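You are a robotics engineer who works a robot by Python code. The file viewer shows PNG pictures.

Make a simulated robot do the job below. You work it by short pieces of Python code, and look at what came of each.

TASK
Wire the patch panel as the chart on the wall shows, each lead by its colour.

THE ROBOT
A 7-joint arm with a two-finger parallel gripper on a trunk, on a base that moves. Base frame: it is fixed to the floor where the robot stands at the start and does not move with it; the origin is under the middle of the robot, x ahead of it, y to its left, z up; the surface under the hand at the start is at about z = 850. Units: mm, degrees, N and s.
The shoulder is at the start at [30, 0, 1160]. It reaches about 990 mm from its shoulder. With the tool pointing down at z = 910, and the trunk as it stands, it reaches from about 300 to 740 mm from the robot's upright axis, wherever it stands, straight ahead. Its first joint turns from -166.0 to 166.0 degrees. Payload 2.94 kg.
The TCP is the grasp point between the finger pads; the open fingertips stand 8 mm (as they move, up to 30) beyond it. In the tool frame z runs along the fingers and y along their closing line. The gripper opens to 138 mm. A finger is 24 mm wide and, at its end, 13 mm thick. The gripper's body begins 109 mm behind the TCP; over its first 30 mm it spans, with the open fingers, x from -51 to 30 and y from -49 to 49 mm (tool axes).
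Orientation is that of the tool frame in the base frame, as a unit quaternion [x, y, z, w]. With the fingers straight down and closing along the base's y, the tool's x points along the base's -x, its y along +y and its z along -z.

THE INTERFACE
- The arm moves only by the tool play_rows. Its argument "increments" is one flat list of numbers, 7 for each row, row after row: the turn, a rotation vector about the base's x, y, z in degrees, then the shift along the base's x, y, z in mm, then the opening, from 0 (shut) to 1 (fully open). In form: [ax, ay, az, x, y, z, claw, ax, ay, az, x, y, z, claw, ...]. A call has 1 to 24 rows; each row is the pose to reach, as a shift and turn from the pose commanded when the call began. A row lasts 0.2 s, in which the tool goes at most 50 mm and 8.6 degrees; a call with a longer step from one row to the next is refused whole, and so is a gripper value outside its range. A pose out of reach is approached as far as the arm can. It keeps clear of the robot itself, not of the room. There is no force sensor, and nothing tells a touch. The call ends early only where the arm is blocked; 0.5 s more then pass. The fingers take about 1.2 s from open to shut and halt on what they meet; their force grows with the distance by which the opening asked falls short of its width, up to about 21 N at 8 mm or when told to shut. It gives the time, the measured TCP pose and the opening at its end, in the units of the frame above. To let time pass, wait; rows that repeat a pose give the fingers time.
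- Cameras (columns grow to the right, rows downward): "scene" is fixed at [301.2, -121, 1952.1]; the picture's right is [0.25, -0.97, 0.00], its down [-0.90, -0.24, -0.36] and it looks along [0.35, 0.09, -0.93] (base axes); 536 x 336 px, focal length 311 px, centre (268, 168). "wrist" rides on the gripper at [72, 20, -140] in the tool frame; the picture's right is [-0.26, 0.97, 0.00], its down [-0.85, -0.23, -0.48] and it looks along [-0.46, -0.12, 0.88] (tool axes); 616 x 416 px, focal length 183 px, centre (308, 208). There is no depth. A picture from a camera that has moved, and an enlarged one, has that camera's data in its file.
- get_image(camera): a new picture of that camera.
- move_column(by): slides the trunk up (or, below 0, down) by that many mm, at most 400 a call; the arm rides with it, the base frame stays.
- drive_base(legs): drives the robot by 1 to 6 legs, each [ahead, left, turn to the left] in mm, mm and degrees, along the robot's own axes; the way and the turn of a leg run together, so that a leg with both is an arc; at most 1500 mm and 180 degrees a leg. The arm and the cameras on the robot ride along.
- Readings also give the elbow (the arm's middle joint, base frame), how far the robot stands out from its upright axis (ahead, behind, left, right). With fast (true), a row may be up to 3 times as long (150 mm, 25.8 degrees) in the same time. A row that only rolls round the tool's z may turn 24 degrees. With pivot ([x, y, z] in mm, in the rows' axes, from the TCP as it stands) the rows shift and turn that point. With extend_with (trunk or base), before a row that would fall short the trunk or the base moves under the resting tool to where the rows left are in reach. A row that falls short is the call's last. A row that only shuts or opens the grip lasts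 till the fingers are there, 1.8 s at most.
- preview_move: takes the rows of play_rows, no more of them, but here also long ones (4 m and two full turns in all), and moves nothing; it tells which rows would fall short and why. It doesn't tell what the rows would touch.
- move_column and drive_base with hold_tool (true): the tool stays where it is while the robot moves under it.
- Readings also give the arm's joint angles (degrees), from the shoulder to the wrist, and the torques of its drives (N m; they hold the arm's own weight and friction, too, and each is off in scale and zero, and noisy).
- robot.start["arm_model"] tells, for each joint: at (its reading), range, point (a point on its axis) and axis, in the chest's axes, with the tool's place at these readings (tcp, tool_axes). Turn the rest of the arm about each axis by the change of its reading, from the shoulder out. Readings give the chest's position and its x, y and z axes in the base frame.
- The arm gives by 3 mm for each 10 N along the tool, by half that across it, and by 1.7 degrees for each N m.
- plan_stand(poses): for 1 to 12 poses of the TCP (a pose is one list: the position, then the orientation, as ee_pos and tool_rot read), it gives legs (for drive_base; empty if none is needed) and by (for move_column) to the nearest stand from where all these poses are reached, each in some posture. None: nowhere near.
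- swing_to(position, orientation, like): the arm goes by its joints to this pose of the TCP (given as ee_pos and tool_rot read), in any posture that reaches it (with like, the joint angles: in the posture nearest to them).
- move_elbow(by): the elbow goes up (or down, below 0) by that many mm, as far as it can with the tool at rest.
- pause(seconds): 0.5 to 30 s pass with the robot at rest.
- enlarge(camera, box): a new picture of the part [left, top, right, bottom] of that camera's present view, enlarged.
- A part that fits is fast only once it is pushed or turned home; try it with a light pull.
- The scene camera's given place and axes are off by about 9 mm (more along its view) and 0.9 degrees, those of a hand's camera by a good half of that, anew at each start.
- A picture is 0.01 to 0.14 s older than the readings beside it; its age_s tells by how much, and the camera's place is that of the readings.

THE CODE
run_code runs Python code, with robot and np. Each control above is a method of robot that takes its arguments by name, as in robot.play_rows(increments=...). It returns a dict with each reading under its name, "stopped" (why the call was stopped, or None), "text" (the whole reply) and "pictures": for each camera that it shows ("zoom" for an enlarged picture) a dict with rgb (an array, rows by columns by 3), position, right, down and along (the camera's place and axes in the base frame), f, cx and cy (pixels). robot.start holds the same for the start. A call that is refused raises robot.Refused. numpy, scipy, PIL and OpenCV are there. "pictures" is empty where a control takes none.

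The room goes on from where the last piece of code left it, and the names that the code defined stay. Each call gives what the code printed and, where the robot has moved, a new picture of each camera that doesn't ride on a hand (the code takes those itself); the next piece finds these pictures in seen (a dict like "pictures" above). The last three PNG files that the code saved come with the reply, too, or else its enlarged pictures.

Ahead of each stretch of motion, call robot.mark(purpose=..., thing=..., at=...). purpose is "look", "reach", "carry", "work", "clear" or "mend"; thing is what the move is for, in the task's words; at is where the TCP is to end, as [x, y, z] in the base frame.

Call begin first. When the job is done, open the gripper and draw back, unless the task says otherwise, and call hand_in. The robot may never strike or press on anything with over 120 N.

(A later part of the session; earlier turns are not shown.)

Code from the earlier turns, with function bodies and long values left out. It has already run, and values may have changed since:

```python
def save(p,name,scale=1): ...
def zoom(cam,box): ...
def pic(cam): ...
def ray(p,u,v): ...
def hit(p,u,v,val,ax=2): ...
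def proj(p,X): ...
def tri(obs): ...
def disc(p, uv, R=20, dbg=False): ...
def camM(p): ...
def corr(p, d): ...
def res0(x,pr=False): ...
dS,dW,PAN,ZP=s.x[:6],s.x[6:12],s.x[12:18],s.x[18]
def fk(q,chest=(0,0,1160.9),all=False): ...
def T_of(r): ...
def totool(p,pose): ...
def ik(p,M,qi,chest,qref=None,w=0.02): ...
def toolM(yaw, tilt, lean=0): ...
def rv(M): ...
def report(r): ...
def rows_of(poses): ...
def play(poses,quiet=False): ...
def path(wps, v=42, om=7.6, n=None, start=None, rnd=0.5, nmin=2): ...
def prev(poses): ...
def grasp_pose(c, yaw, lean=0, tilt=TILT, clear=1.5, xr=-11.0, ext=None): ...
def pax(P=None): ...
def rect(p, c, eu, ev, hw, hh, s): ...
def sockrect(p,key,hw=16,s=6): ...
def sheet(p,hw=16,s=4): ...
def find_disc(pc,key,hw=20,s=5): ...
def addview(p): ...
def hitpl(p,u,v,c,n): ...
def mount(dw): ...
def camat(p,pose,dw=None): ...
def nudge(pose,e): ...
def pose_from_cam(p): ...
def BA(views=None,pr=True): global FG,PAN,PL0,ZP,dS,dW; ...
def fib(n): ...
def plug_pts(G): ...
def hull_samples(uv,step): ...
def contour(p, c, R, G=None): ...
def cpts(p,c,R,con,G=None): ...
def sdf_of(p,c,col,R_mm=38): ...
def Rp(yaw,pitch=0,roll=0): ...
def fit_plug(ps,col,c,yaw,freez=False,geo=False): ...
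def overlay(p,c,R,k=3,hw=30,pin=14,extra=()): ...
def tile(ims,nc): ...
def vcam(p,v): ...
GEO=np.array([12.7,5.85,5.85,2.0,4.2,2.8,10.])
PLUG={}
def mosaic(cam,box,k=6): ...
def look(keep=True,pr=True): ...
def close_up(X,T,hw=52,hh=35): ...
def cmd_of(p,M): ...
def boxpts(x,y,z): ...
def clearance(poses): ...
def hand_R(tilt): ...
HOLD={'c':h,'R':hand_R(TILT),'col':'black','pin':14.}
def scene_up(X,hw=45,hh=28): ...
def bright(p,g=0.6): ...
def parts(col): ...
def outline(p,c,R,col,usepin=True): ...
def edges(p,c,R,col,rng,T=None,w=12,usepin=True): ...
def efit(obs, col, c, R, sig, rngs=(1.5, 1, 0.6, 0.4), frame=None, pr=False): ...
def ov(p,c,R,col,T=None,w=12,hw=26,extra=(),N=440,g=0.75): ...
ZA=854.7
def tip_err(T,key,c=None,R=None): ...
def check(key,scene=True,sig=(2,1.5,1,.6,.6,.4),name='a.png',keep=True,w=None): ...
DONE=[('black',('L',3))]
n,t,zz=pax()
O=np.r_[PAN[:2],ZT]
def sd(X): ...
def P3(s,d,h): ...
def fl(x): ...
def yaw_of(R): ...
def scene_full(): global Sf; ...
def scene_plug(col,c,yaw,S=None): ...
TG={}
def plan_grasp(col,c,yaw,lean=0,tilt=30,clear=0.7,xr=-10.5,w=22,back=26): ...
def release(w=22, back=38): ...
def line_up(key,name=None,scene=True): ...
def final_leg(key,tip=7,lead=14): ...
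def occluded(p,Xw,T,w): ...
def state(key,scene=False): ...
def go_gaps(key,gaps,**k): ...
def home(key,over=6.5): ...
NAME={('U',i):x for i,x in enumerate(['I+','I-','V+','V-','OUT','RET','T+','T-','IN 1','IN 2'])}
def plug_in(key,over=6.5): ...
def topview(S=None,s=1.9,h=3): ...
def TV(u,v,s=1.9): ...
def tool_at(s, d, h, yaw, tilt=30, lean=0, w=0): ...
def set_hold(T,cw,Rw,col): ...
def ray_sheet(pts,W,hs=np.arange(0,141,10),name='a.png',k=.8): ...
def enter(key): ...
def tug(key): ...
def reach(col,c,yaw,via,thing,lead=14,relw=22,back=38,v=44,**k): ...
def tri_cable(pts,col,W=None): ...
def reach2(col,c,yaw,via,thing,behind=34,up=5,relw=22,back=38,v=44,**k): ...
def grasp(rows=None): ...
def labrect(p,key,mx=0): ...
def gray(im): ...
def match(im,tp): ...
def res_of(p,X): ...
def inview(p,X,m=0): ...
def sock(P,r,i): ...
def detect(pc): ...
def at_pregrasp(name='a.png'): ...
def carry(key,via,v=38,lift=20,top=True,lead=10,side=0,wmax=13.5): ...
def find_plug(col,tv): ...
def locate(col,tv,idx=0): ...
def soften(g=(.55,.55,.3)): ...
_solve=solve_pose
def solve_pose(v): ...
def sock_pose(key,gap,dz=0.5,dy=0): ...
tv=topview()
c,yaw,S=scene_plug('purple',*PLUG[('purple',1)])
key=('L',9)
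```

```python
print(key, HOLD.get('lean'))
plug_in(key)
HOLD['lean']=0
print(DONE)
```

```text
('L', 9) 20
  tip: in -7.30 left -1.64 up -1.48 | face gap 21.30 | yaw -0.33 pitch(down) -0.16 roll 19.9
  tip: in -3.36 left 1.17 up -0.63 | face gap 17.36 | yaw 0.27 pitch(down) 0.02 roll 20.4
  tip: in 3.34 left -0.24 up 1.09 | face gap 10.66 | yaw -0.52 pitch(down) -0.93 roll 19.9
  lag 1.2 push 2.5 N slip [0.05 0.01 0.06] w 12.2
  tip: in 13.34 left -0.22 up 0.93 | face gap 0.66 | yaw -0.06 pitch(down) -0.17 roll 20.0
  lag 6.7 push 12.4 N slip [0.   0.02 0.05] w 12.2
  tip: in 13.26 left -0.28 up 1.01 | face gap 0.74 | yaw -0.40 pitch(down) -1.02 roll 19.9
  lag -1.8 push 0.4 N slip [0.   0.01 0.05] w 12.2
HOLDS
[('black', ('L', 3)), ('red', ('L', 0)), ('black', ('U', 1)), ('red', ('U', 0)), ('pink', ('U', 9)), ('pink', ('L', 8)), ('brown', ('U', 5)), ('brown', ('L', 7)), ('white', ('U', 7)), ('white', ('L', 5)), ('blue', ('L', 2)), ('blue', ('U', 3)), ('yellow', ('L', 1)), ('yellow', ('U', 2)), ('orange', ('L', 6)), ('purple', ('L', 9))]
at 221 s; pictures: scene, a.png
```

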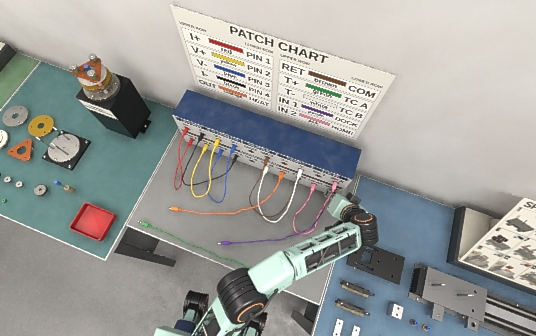

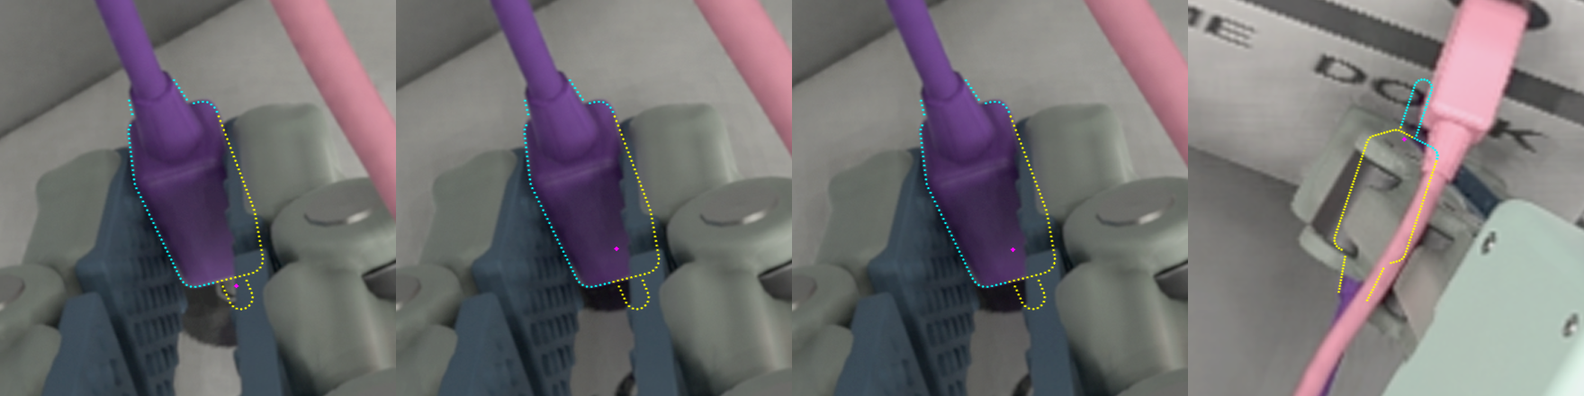

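```python
import inspect
tv=topview()
c,R,S=locate('purple',tv)
print(c,sd(c),yaw_of(R)); print(np.round(R,2))
print(type(tv), getattr(tv,'shape',None))
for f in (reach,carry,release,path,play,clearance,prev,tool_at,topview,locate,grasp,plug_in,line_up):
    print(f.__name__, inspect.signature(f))
from PIL import Image
Image.fromarray(tv).resize((int(tv.shape[1]*.8),int(tv.shape[0]*.8))).save('c.png')
```

```text
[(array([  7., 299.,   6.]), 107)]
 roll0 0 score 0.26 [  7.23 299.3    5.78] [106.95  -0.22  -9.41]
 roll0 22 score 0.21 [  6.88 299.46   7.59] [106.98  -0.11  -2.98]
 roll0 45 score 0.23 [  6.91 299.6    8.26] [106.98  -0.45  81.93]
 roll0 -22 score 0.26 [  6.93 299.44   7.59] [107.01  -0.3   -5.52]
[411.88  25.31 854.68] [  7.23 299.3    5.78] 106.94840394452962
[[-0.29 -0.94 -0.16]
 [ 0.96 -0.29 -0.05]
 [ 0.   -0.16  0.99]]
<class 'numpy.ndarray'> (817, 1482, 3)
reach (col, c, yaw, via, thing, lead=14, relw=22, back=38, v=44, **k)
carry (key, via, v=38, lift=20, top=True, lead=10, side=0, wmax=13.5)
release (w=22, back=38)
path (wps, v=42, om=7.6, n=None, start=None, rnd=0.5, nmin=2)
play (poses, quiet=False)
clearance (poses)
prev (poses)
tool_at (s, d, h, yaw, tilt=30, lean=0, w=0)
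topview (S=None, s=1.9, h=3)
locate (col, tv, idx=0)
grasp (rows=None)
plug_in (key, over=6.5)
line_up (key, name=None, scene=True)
at 221 s; pictures: b.png, c.png
```

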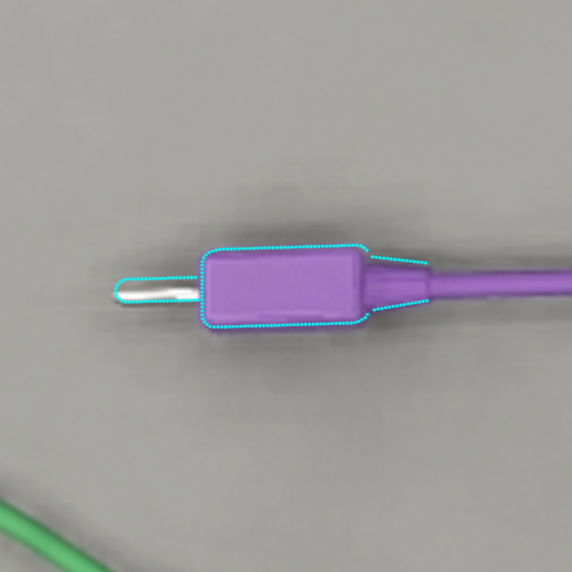

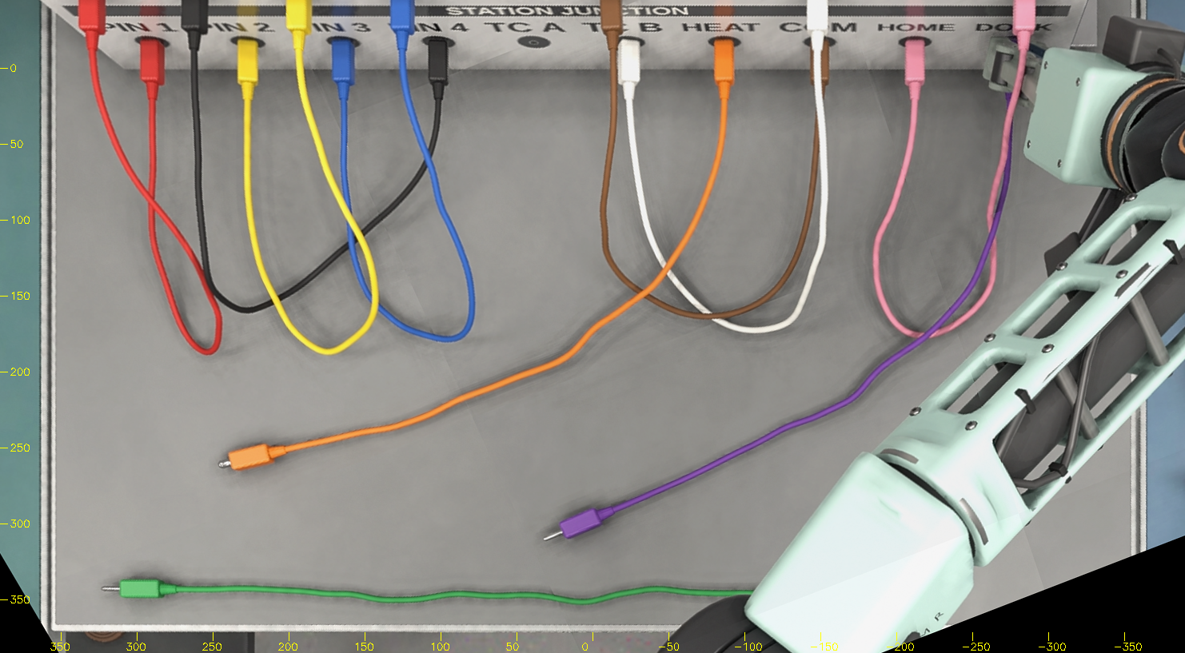

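```python
TG['free']=None
reach('purple',np.r_[c[:2],ZA],yaw_of(R),[tool_at(-313,110,98,-2,lean=12),tool_at(-275,228,125,22,lean=4),tool_at(-130,280,100,68)],'loose plug of the purple lead',clear=1.5,w=22,relw=22)
```

```text
19 [ 11.  46.  85. 120. 152. 184. 205. 215. 222. 230. 237. 240. 241. 239. 233. 220. 206. 197. 197.]
every row is in reach
t 225.8 stop None pos [420.   -0.7 905.5] err [0.23, 1.48, 0.35] roterr [0.13, 0.19, 0.01] w 22.2 q [  -0.9   17.3  -21.3  105.7   30.2   79.9 -138.7] chest [-0.4, -0.2, 960.7]
elbow [166.6, -11.2, 1297.6]
sockets tU1 tL1 tL2 rms 0.63 true-read [ 0.02 -0.02  0.06 -0.69 -0.31 -0.4 ] true-cmd [0.15 0.16 0.08] [-0.46  1.17 -0.05]
 fit [ 0.    0.    0.41 -2.48  0.51 -0.    0.05] sd [0.05 0.05 0.26 0.16 0.04 0.05] n [107] rms 0.67
 plug [412.12  22.78 854.7 ] ypr [107.36   0.     0.  ] moved [ 0.24 -2.52 -0.  ]
at 226 s; pictures: scene, a.png, b.png
```

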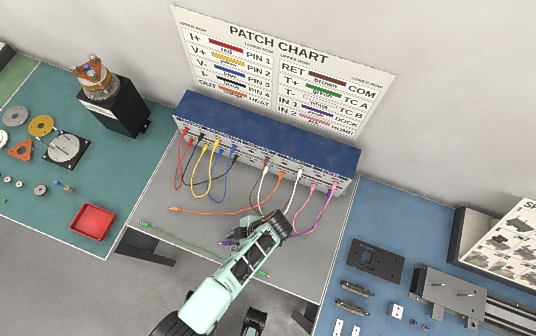

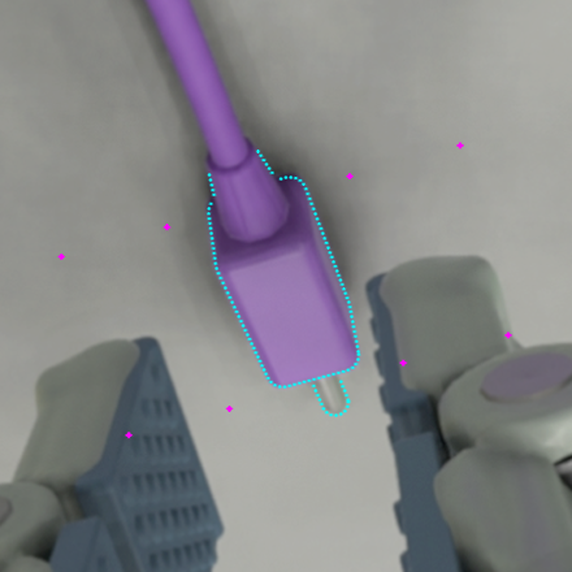

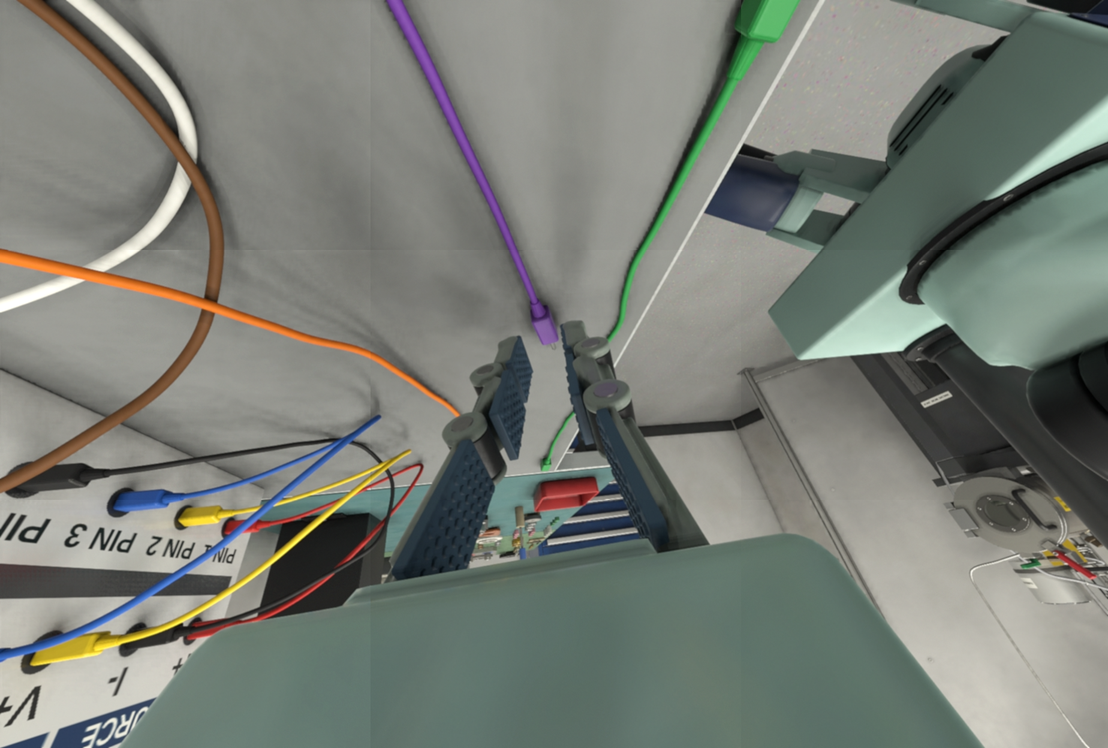

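```python
soften(); im=grasp()
key=('U',8); print(NAME[key] if key in NAME else NAME)
carry(key,[tool_at(-40,285,62,92),tool_at(-140,245,135,55),tool_at(-203,152,168,14),tool_at(-209,75,143,-4)],lift=16)
```

```text
t 227.5 stop None pos [416.9   7.3 883. ] err [0.16, -0.15, 0.43] roterr [-0.01, 0.18, 0.16] w 11.7 q [  -1.4   18.2  -20.4  108.3   30.7   76.2 -139.8] chest [-0.3, -0.2, 960.7]
sockets tL1 tL2 rms 0.42 true-read [-0.08  0.07  0.03 -0.22 -0.46 -0.33] true-cmd [-0.09  0.25  0.19] [-0.07 -0.6   0.1 ]
 fit [-0.68 -0.04  0.06 -0.02 -0.35  0.02  0.04] sd [1.19 0.39 0.42 0.34 0.12 0.19] n [49] rms 0.68
 in hand [-0.48 -0.35 32.48] tip corner height 1.8 w 11.7
IN 1
19 [200. 210. 219. 226. 226. 225. 225. 222. 209. 193. 177. 162. 147. 127. 101.  72.  47.  35.  25.]
every row is in reach
t 231.8 stop None pos [ 635.7 -218.8 1011.1] err [-0.65, -1.33, -1.28] roterr [0.11, -0.07, 0.22] w 11.7 q [ -2.2  25.  -36.8  79.8  32.   54.6 -35.4] chest [-0.4, -0.2, 960.4]
elbow [208.9, -15.6, 1272.1]
sockets U4 U6 L4 tU4 tU5 tU6 tU7 tL3 tL5 tL6 tL8 tL9 rms 0.37 true-read [-0.02 -0.04  0.01 -0.2   0.88  0.15] true-cmd [ 0.09 -0.11  0.23] [-0.85 -0.45 -1.13]
 fit [ 0.33 -0.04 -0.42 -0.08 -0.19 -0.04 -0.04] sd [1.23 1.01 0.48 0.29 0.14 0.21] n [48] rms 0.98
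  tip: in -8.06 left -1.33 up -0.32 | face gap 22.06 | yaw -0.19 pitch(down) -0.14 roll -0.4
  tau6 -0.6
at 232 s; pictures: scene, a.png, b.png, c.png
```

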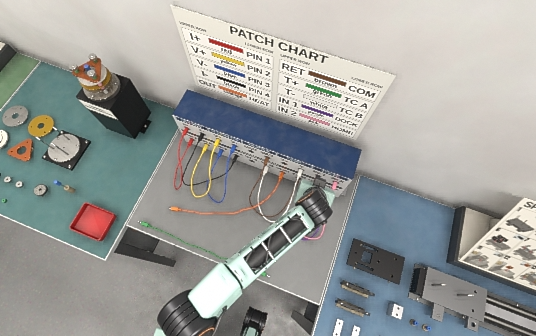

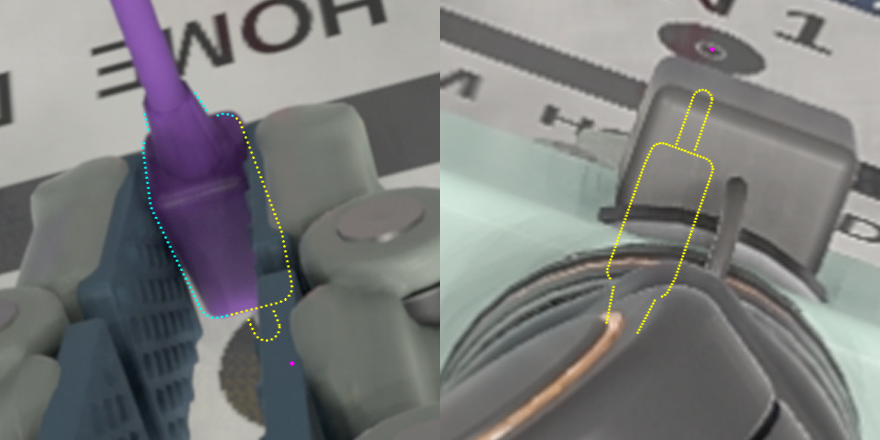

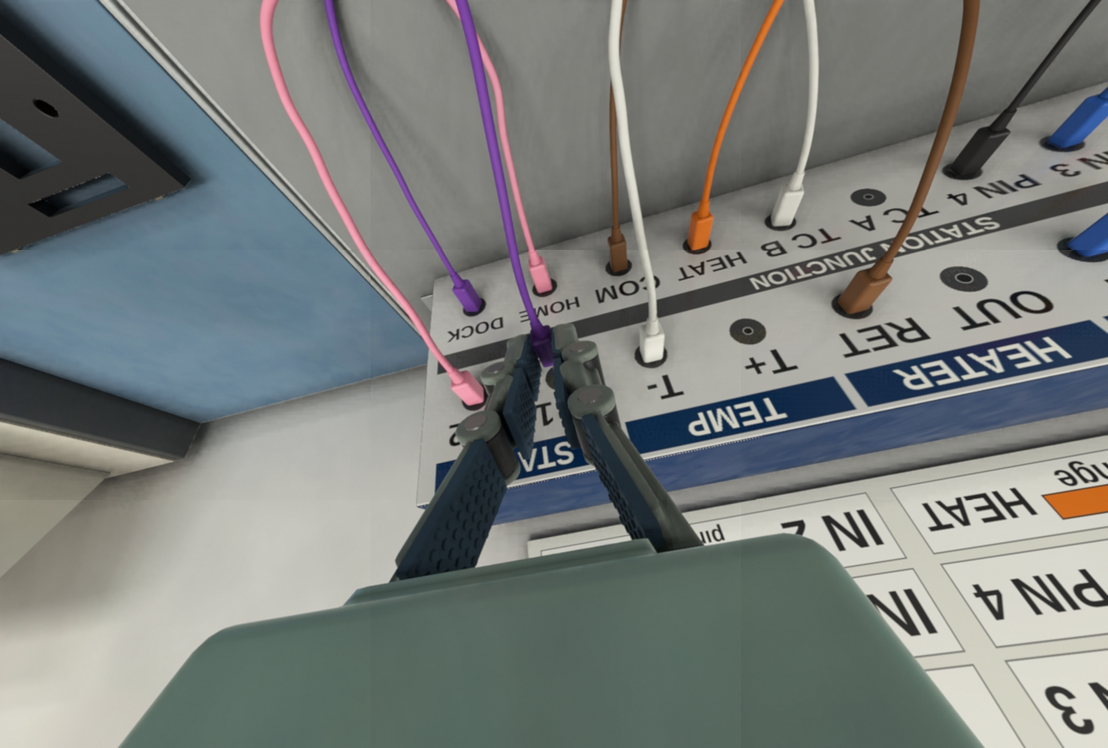

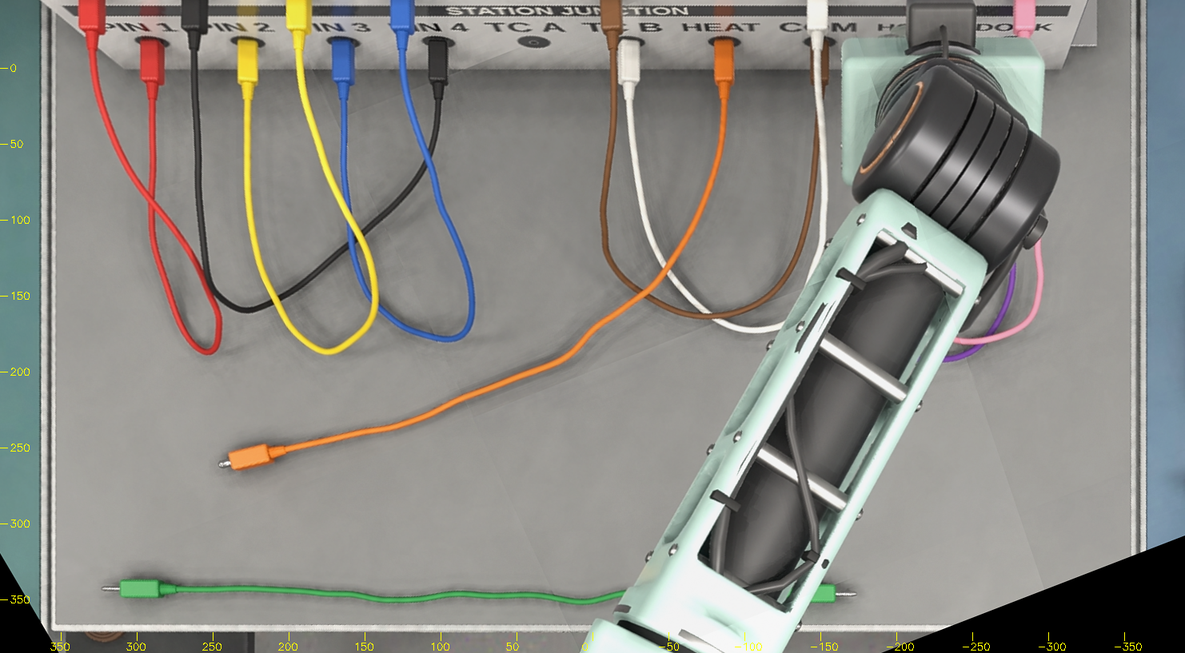

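```python
plug_in(key)
print(PLUG[('green',1)], PLUG[('green',0)])
c,yaw,S=scene_plug('green',*PLUG[('green',1)])
print(c,sd(c),yaw)
```

```text
tip: in -8.06 left -1.33 up -0.32 | face gap 22.06 | yaw -0.19 pitch(down) -0.14 roll -0.4
  tip: in -2.42 left 0.91 up 0.54 | face gap 16.42 | yaw -0.16 pitch(down) -0.12 roll -0.4
  tip: in 3.86 left -0.61 up 0.09 | face gap 10.13 | yaw -0.28 pitch(down) 0.21 roll -0.8
  lag 0.8 push 1.2 N slip [0.37 0.03 0.05] w 11.7
  tip: in 13.98 left -0.40 up 0.07 | face gap 0.02 | yaw 0.02 pitch(down) 0.71 roll -0.9
  lag 6.1 push 11.2 N slip [0.22 0.1  0.04] w 11.7
  tip: in 13.95 left -0.41 up 0.14 | face gap 0.05 | yaw 0.02 pitch(down) -0.20 roll -1.0
  lag -2.5 push -1.5 N slip [0.19 0.1  0.04] w 11.7
HOLDS
(array([ 348.24, -123.56,  854.8 ]), np.float64(-96.26048704612761)) (array([398.17, 316.86, 854.8 ]), np.float64(83.62401990139925))
 fit [-0.   -0.   -0.63 -0.49 -0.32 -0.   -0.05] sd [0.05 0.05 0.45 0.18 0.08 0.05] n [136] rms 0.79
 plug green [ 348.96 -123.02  854.7 ] yaw -96.8 sd [-146.9   346.22    5.8 ]
[ 348.96 -123.02  854.7 ] [-146.9   346.22    5.8 ] -96.81239204604194
at 235 s; pictures: scene, a.png
```

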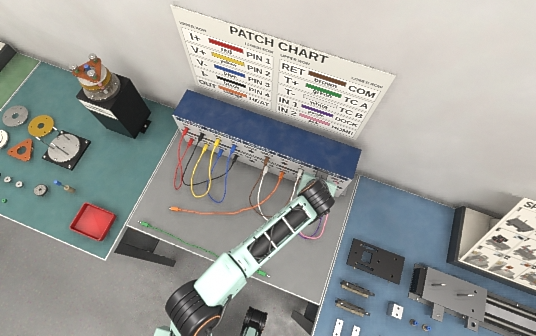

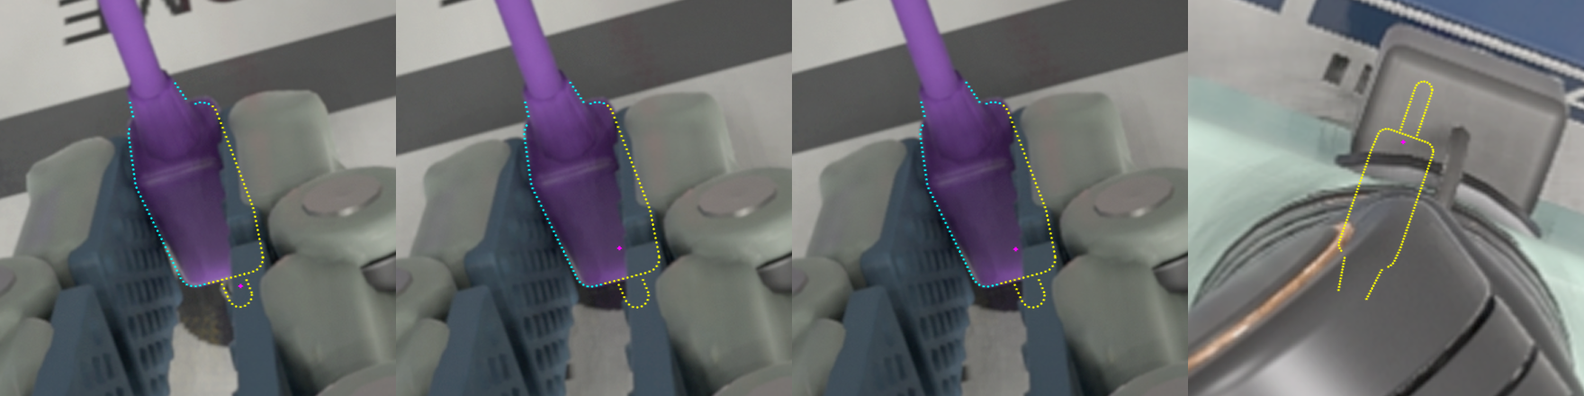

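```python
wp=tool_at(-146.9,346.2,5.8,yaw)
print(wp)
rows,back=release(22,38)
print(back)
via=[tool_at(-208,135,185,-16),tool_at(-190,250,150,-55),tool_at(-150,335,70,-90)]
ps=path([back]+via+[tool_at(-140,346.2,25,yaw,w=22),tool_at(-146.9,346.2,5.8,yaw,w=22)],v=44)
print(len(ps)); print(clearance(ps)); print(prev(ps))
```

```text
(array([ 350.61, -109.39,  880.26]), array([[ 0.1 ,  0.99, -0.06],
       [ 0.86, -0.12, -0.5 ],
       [-0.5 ,  0.  , -0.87]]), 0)
(array([ 639.19, -217.6 , 1045.81]), array([[-0.87,  0.1 ,  0.49],
       [ 0.08,  1.  , -0.05],
       [-0.49, -0.  , -0.87]]), 22)
16
[ 16.  50.  90. 122. 146. 166. 187. 208. 228. 247. 260. 270. 281. 291. 294. 294.]
every row is in reach
{'stopped': None, 'text': 'every row is in reach', 'every row is in reach': '', 'pictures': {}}
at 235 s; pictures: scene
```

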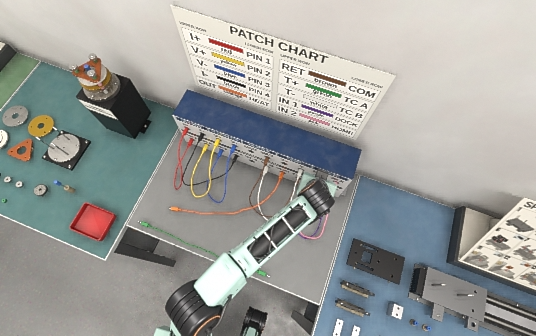

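```python
reach('green',c,yaw,[tool_at(-208,135,182,-16),tool_at(-185,250,140,-58)],'right plug of the green lead',clear=1.5,w=22,relw=22)
```

```text
16 [ 14.  48.  87. 118. 140. 158. 176. 194. 213. 232. 250. 260. 271. 284. 294. 294.]
every row is in reach
t 239.7 stop None pos [351.8 -95.2 904.1] err [-0.2, 0.51, -1.05] roterr [-0.12, -0.03, 0.11] w 22.4 q [-25.4   0.6 -18.7 125.8 -32.3  65.1 120.2] chest [-0.8, 0.3, 961.8]
elbow [68.6, 6.3, 1317.8]
sockets  rms 0.60 true-read [-0.01  0.03  0.02 -0.52  0.12 -0.09] true-cmd [-0.13  0.01  0.13] [-0.72  0.63 -1.13]
 fit [ 0.    0.    0.65  0.88 -0.17  0.    0.09] sd [0.05 0.05 0.33 0.16 0.05 0.05] n [87] rms 0.49
 plug [ 348.69 -123.87  854.7 ] ypr [-96.16   0.     0.  ] moved [-0.27 -0.85  0.  ]
at 240 s; pictures: scene, a.png, b.png
```

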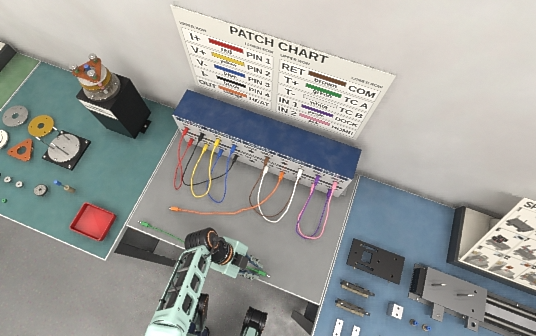

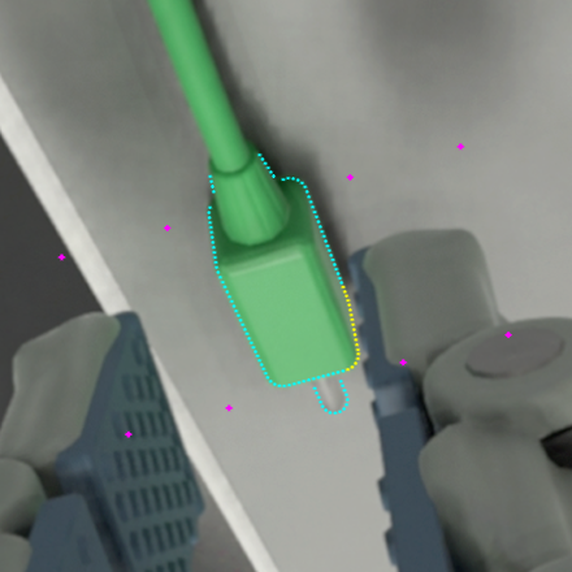

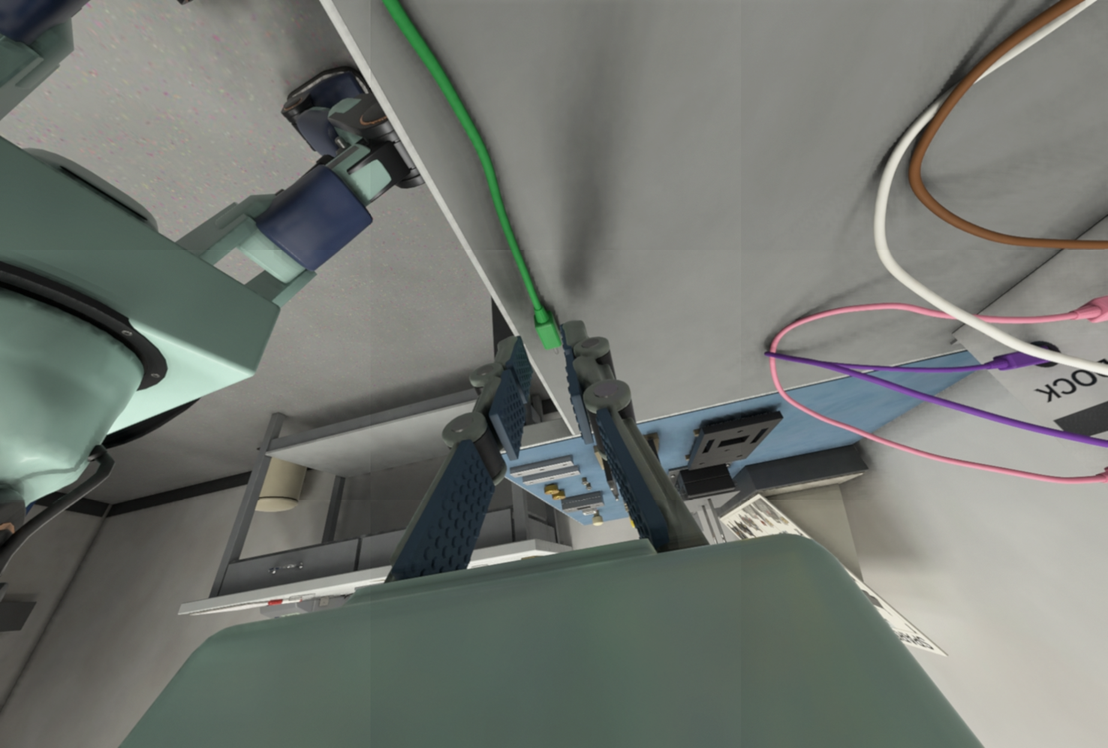

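```python
z1=robot.enlarge(camera='wrist',box=[160,0,260,100])['pictures']['zoom']['rgb']
z2=robot.enlarge(camera='wrist',box=[280,190,380,290])['pictures']['zoom']['rgb']
z3=robot.enlarge(camera='scene',box=[110,195,170,245])['pictures']['zoom']['rgb']
for n,z in zip('abc',(z1,z2,z3)): Image.fromarray(z).save(n+'.png')
```

```text
at 240 s; pictures: a.png, b.png, c.png
```

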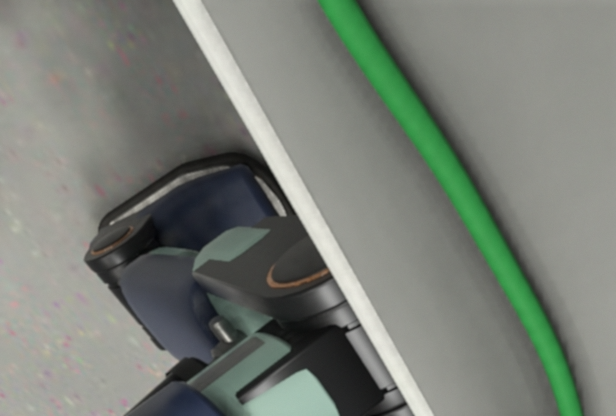

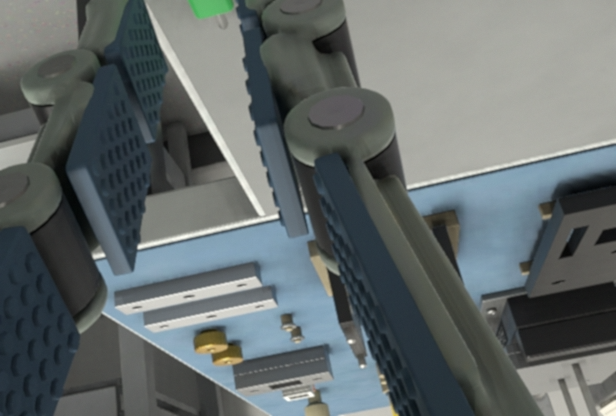

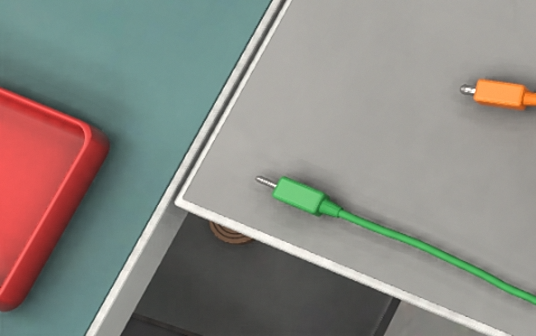

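```python
soften(); im=grasp()
key=('L',4); print(NAME[key])
carry(key,[tool_at(-125,305,62,-82),tool_at(-70,245,120,-55),tool_at(8,185,118,-22),tool_at(29,112,84,-7),tool_at(30,62,55,-6)],lift=16)
```

```text
t 241.3 stop None pos [ 350.5 -108.3  882.4] err [-0.07, 1.16, -0.5] roterr [-0.16, 0.18, 0.03] w 12.0 q [-23.9   2.4 -19.9 128.2 -33.5  60.1 119.9] chest [-0.8, 0.3, 961.8]
sockets  rms 0.57 true-read [ 0.02 -0.02  0.08 -0.25 -0.38 -0.2 ] true-cmd [-0.14  0.16  0.11] [-0.32  0.78 -0.7 ]
 fit [-0.21 -0.07 -0.75  0.75 -0.55  0.09  0.05] sd [1.2  0.39 0.48 0.36 0.13 0.19] n [50] rms 0.87
 in hand [-0.15 -0.55 31.74] tip corner height 1.3 w 12.0
TC A
Traceback (most recent call last):
  File "code93", line 3, in <module>
    carry(key,[tool_at(-125,305,62,-82),tool_at(-70,245,120,-55),tool_at(8,185,118,-22),tool_at(29,112,84,-7),tool_at(30,62,55,-6)],lift=16)
               ~~~~~~~^^^^^^^^^^^^^^^^^
  File "code35", line 4, in tool_at
    M=toolM(yaw,tilt,lean); return (P3(s,d,h)-M@np.array([.9,0,29.]),M,w)
                                    ~~^^^^^^^
  File "code31", line 5, in P3
    def P3(s,d,h): return O+t*s-n*d+zz*h
                          ~~~~~^~~~
numpy._core._exceptions._UFuncNoLoopError: ufunc 'subtract' did not contain a loop with signature matching types (dtype('float64'), dtype('<U305')) -> None
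at 241 s; pictures: scene, 2498_zoom.png, 2499_zoom.png, 2502_zoom.png
```

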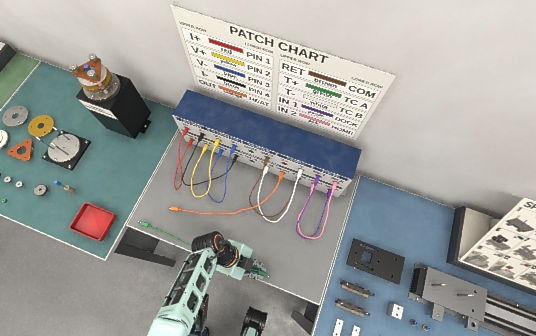

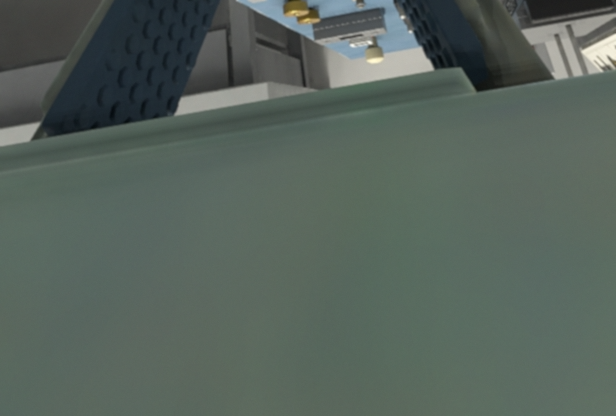

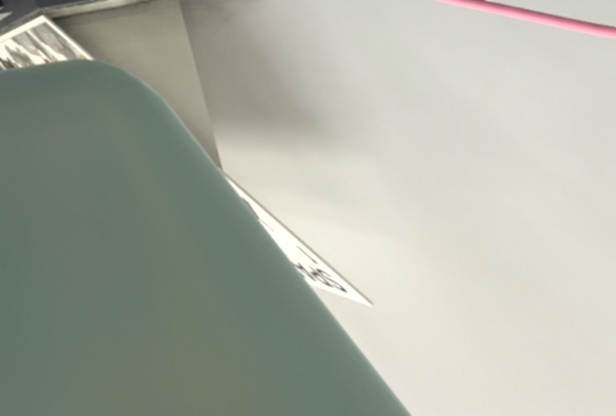

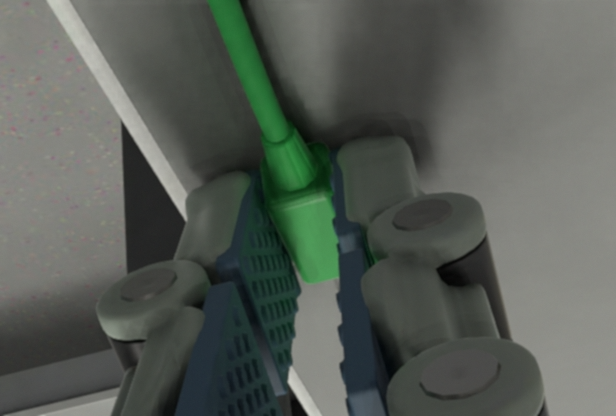

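```python
n=np.cross(t,zz); n/=np.linalg.norm(n)
print(n,t,zz,O)
print(tool_at(-146.9,346.2,5.8,-96.81239204604194)[0], sd(np.array([348.96,-123.02,854.7])))
import dis,types
def gl(code):
    out=set(i.argval for i in dis.get_instructions(code) if i.opname=='LOAD_GLOBAL')
    for k_ in code.co_consts:
        if isinstance(k_,types.CodeType): out|=gl(k_)
    return out
mine={'n','z','z1','z2','z3','f','c','R','S','tv','wp','rows','back','via','ps','key','yaw','im','gl','dis','types'}
USED=set()
for nm_,fn_ in list(globals().items()):
    if isinstance(fn_,types.FunctionType) and fn_.__code__.co_filename.startswith('code'):
        g_=gl(fn_.__code__); USED|=g_
        if g_&mine and nm_!='gl': print(nm_,g_&mine)
print(sorted(u_ for u_ in USED if len(u_)<=3))
```

```text
[ 0.99 -0.11  0.  ] [0.11 0.99 0.  ] [0. 0. 1.] [708.74 -13.45 848.9 ]
[ 350.61 -109.39  880.26] [-146.91  346.22    5.8 ]
sd {'n'}
P3 {'n'}
release {'n'}
final_leg {'n'}
state {'n'}
topview {'n'}
['AM', 'AX', 'CIR', 'CMD', 'EXT', 'FG', 'FO', 'GEO', 'I0', 'LS', 'O', 'OFF', 'P3', 'PAN', 'PK', 'PT', 'REF', 'RNG', 'Rot', 'Rp', 'S0', 'SG', 'SPH', 'Sf', 'TG', 'TP', 'TV', 'W0', 'ZA', 'ZP', 'ZT', 'abs', 'cv2', 'dS', 'dW', 'dis', 'fk', 'fl', 'gl', 'hit', 'int', 'len', 'max', 'min', 'n', 'ndi', 'np', 'oS', 'ov', 'pax', 'pic', 'q0', 'ray', 'rv', 'sP', 'sd', 'set', 'str', 't', 'tug', 'wP', 'zip', 'zz']
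at 241 s; pictures: none, as the robot has not moved
```

```python
carry(key,[tool_at(-125,305,62,-82),tool_at(-70,245,120,-55),tool_at(8,185,118,-22),tool_at(29,112,84,-7),tool_at(30,62,55,-6)],lift=16)
```

```text
17 [294. 278. 263. 251. 242. 231. 217. 203. 191. 179. 162. 136. 105.  73.  47.  34.  24.]
every row is in reach
t 245.2 stop None pos [661.8  23.8 927.1] err [-0.44, 2.4, 0.3] roterr [-0.11, 0.03, -0.04] w 12.4 q [-18.6  23.1 -18.9  93.2   5.2  35.3   5.1] chest [0.3, -1.0, 961.0]
elbow [196.2, 47.4, 1281.5]
sockets U4 U6 tU1 tU2 tU8 tU9 tL0 tL1 tL2 tL7 tL8 tL9 rms 0.61 true-read [ 0.04  0.02 -0.07 -0.12 -0.87 -0.51] true-cmd [-0.07  0.04 -0.12] [-0.56  1.53 -0.21]
 fit [ 0.09 -0.39 -0.14 -0.03 -0.05  0.    0.01] sd [1.21 0.98 0.47 0.29 0.13 0.2 ] n [50] rms 0.88
  tip: in -8.00 left 0.60 up 0.70 | face gap 22.00 | yaw -0.25 pitch(down) -0.35 roll -0.0
  tau6 -0.98
at 245 s; pictures: scene, a.png, b.png, c.png
```

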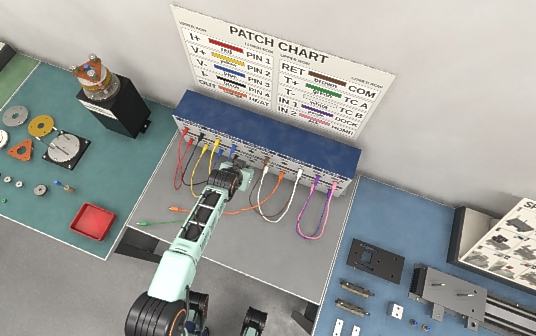

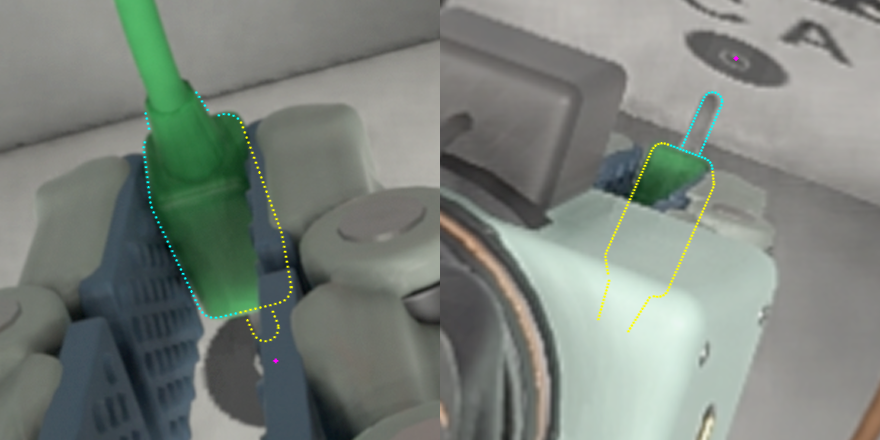

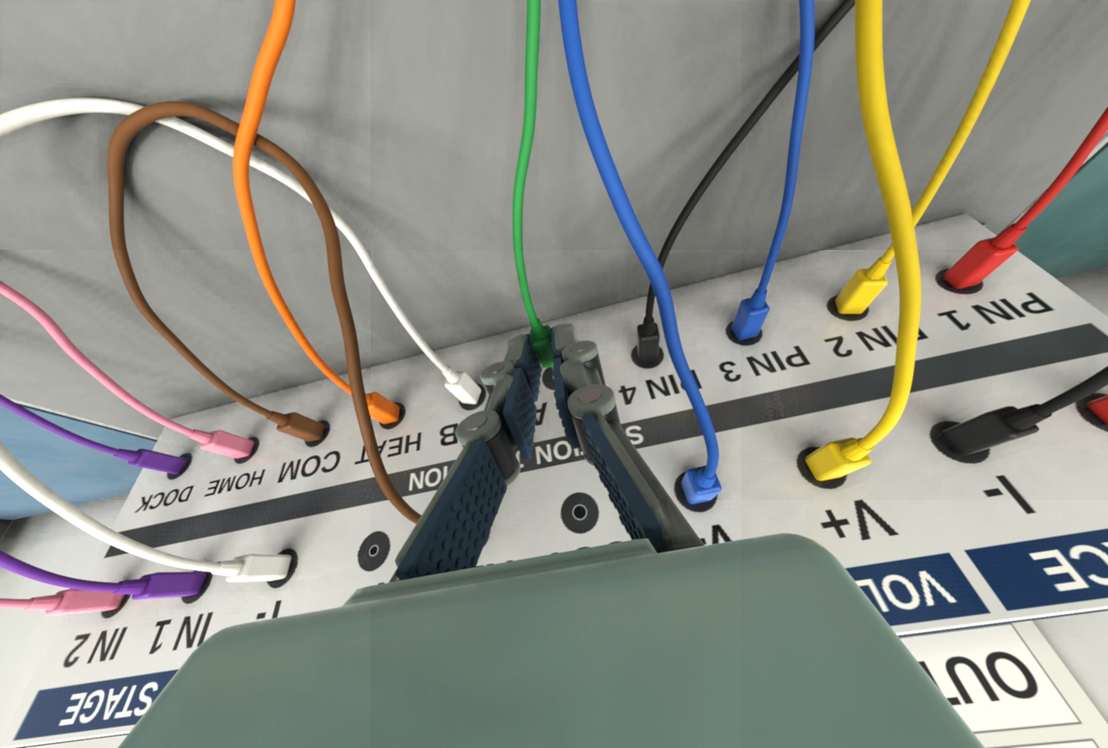

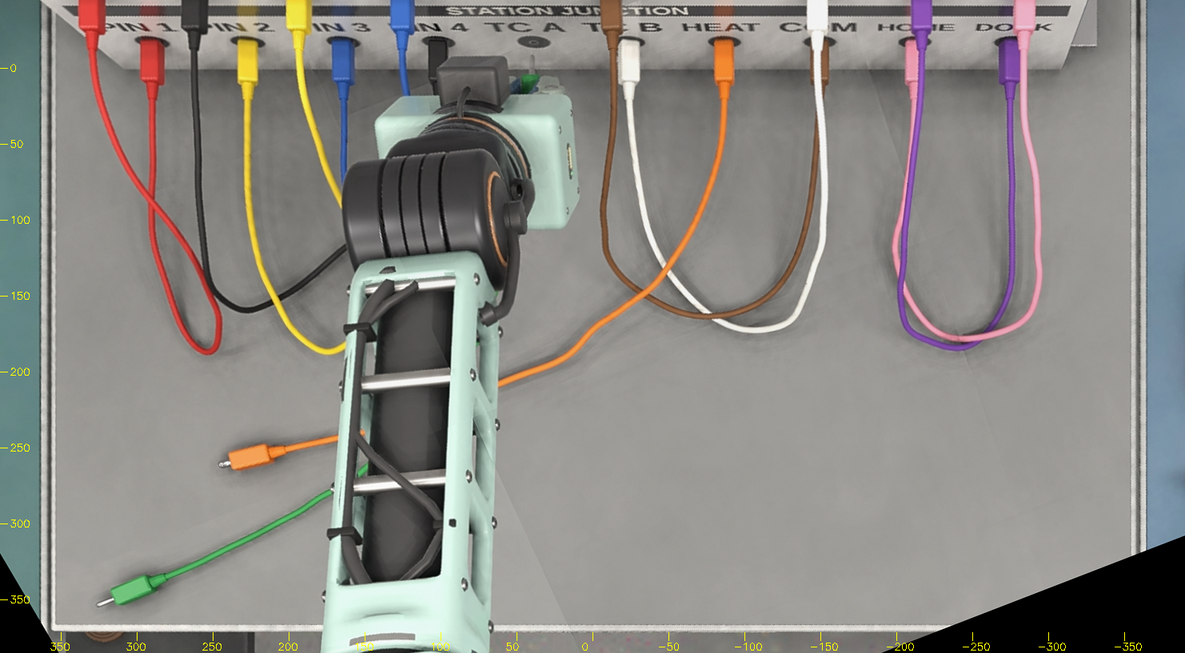

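```python
plug_in(key)
tv=topview()
c,R,S=locate('green',tv)
print(c,sd(c),yaw_of(R)); print(np.round(R,2))
Image.fromarray(tv).resize((int(tv.shape[1]*.8),int(tv.shape[0]*.8))).save('c.png')
```

```text
tip: in -8.00 left 0.60 up 0.70 | face gap 22.00 | yaw -0.25 pitch(down) -0.35 roll -0.0
  tip: in -2.42 left -0.13 up 0.78 | face gap 16.42 | yaw 0.21 pitch(down) -0.43 roll -0.0
  tip: in 3.68 left -0.27 up 0.30 | face gap 10.32 | yaw 0.38 pitch(down) -0.58 roll -0.2
  lag 0.9 push 1.6 N slip [0.2  0.   0.06] w 12.4
  tip: in 14.22 left -0.16 up 0.09 | face gap -0.22 | yaw 0.49 pitch(down) 0.35 roll -0.3
  lag 5.9 push 13.5 N slip [0.2  0.03 0.06] w 12.0
  tip: in 14.26 left -0.17 up 0.19 | face gap -0.27 | yaw 0.54 pitch(down) -0.62 roll -0.2
  lag -2.8 push -1.2 N slip [0.21 0.02 0.06] w 12.0
HOLDS
[(array([293., 338.,   6.]), 116)]
 roll0 0 score 0.24 [292.15 338.11   5.79] [117.59   0.24  -9.61]
 roll0 22 score 0.42 [291.24 338.79   7.59] [116.67   0.23  -5.52]
 roll0 45 score 0.39 [291.49 338.23   8.26] [114.47   0.48  74.92]
 roll0 -22 score 0.26 [291.39 338.02   7.6 ] [118.03   0.06 -11.48]
[402.56 311.9  856.49] [291.24 338.79   7.59] 116.66950382338385
[[-0.45 -0.89 -0.09]
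 [ 0.89 -0.45 -0.04]
 [-0.   -0.1   1.  ]]
at 249 s; pictures: scene, a.png, b.png, c.png
```

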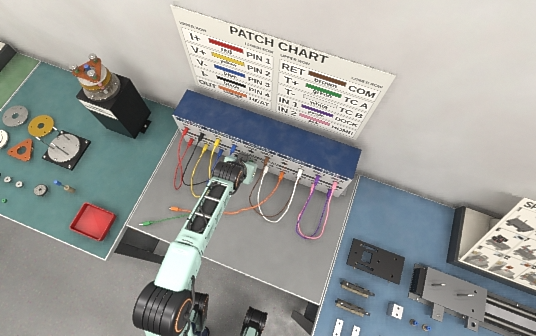

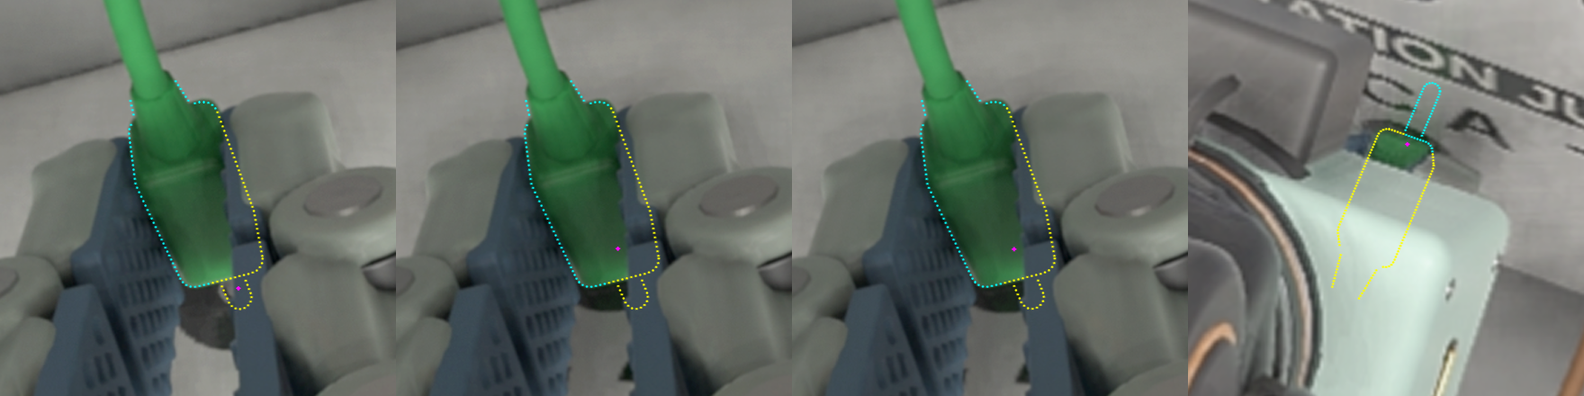

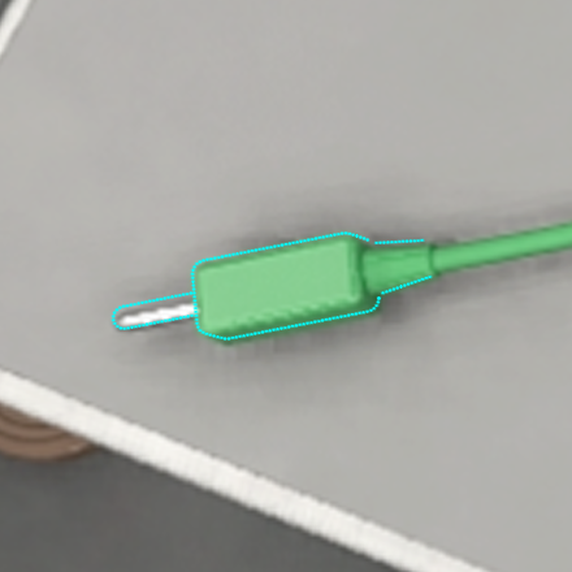

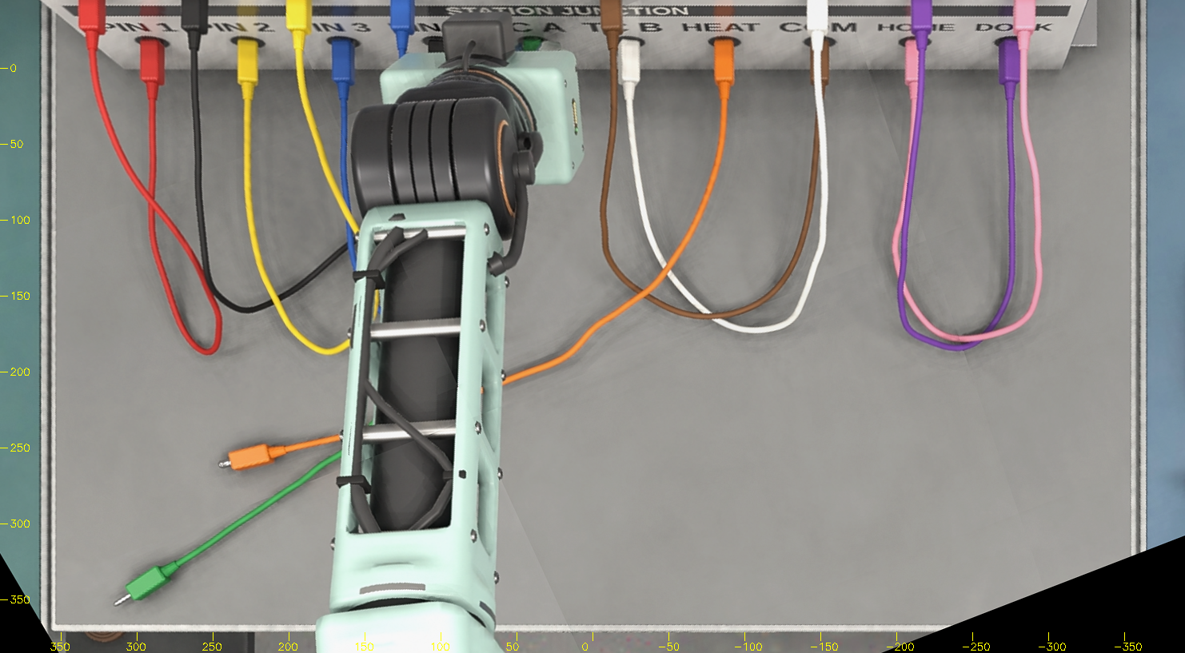

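```python
c=P3(291.8,338.2,5.8)
reach('green',np.r_[c[:2],ZA],117.2,[tool_at(30,112,108,-4),tool_at(62,215,128,22),tool_at(185,285,98,78)],'loose plug of the green lead',clear=1.5,w=22,relw=22)
```

```text
21 [ 13.  47.  84. 116. 143. 170. 190. 201. 209. 217. 226. 233. 236. 240. 244. 239. 232. 224. 218. 210. 208.]
every row is in reach
t 254.1 stop None pos [416.3 287.2 904.6] err [0.55, 0.41, -0.55] roterr [0.15, 0.2, 0.03] w 22.4 q [ -31.6   21.1  -14.2   99.5   37.4   70.1 -115.4] chest [0.3, -0.3, 961.3]
elbow [169.7, 75.4, 1286.7]
sockets  rms 0.26 true-read [ 0.02  0.01  0.   -0.13  0.16  0.16] true-cmd [0.17 0.21 0.03] [ 0.41  0.57 -0.38]
 fit [ 0.   -0.    0.09  1.71  1.14  0.    0.05] sd [0.05 0.05 0.33 0.17 0.06 0.05] n [85] rms 0.75
 plug [401.41 313.39 854.7 ] ypr [117.29  -0.     0.  ] moved [-1.79  1.    0.  ]
at 254 s; pictures: scene, a.png, b.png
```

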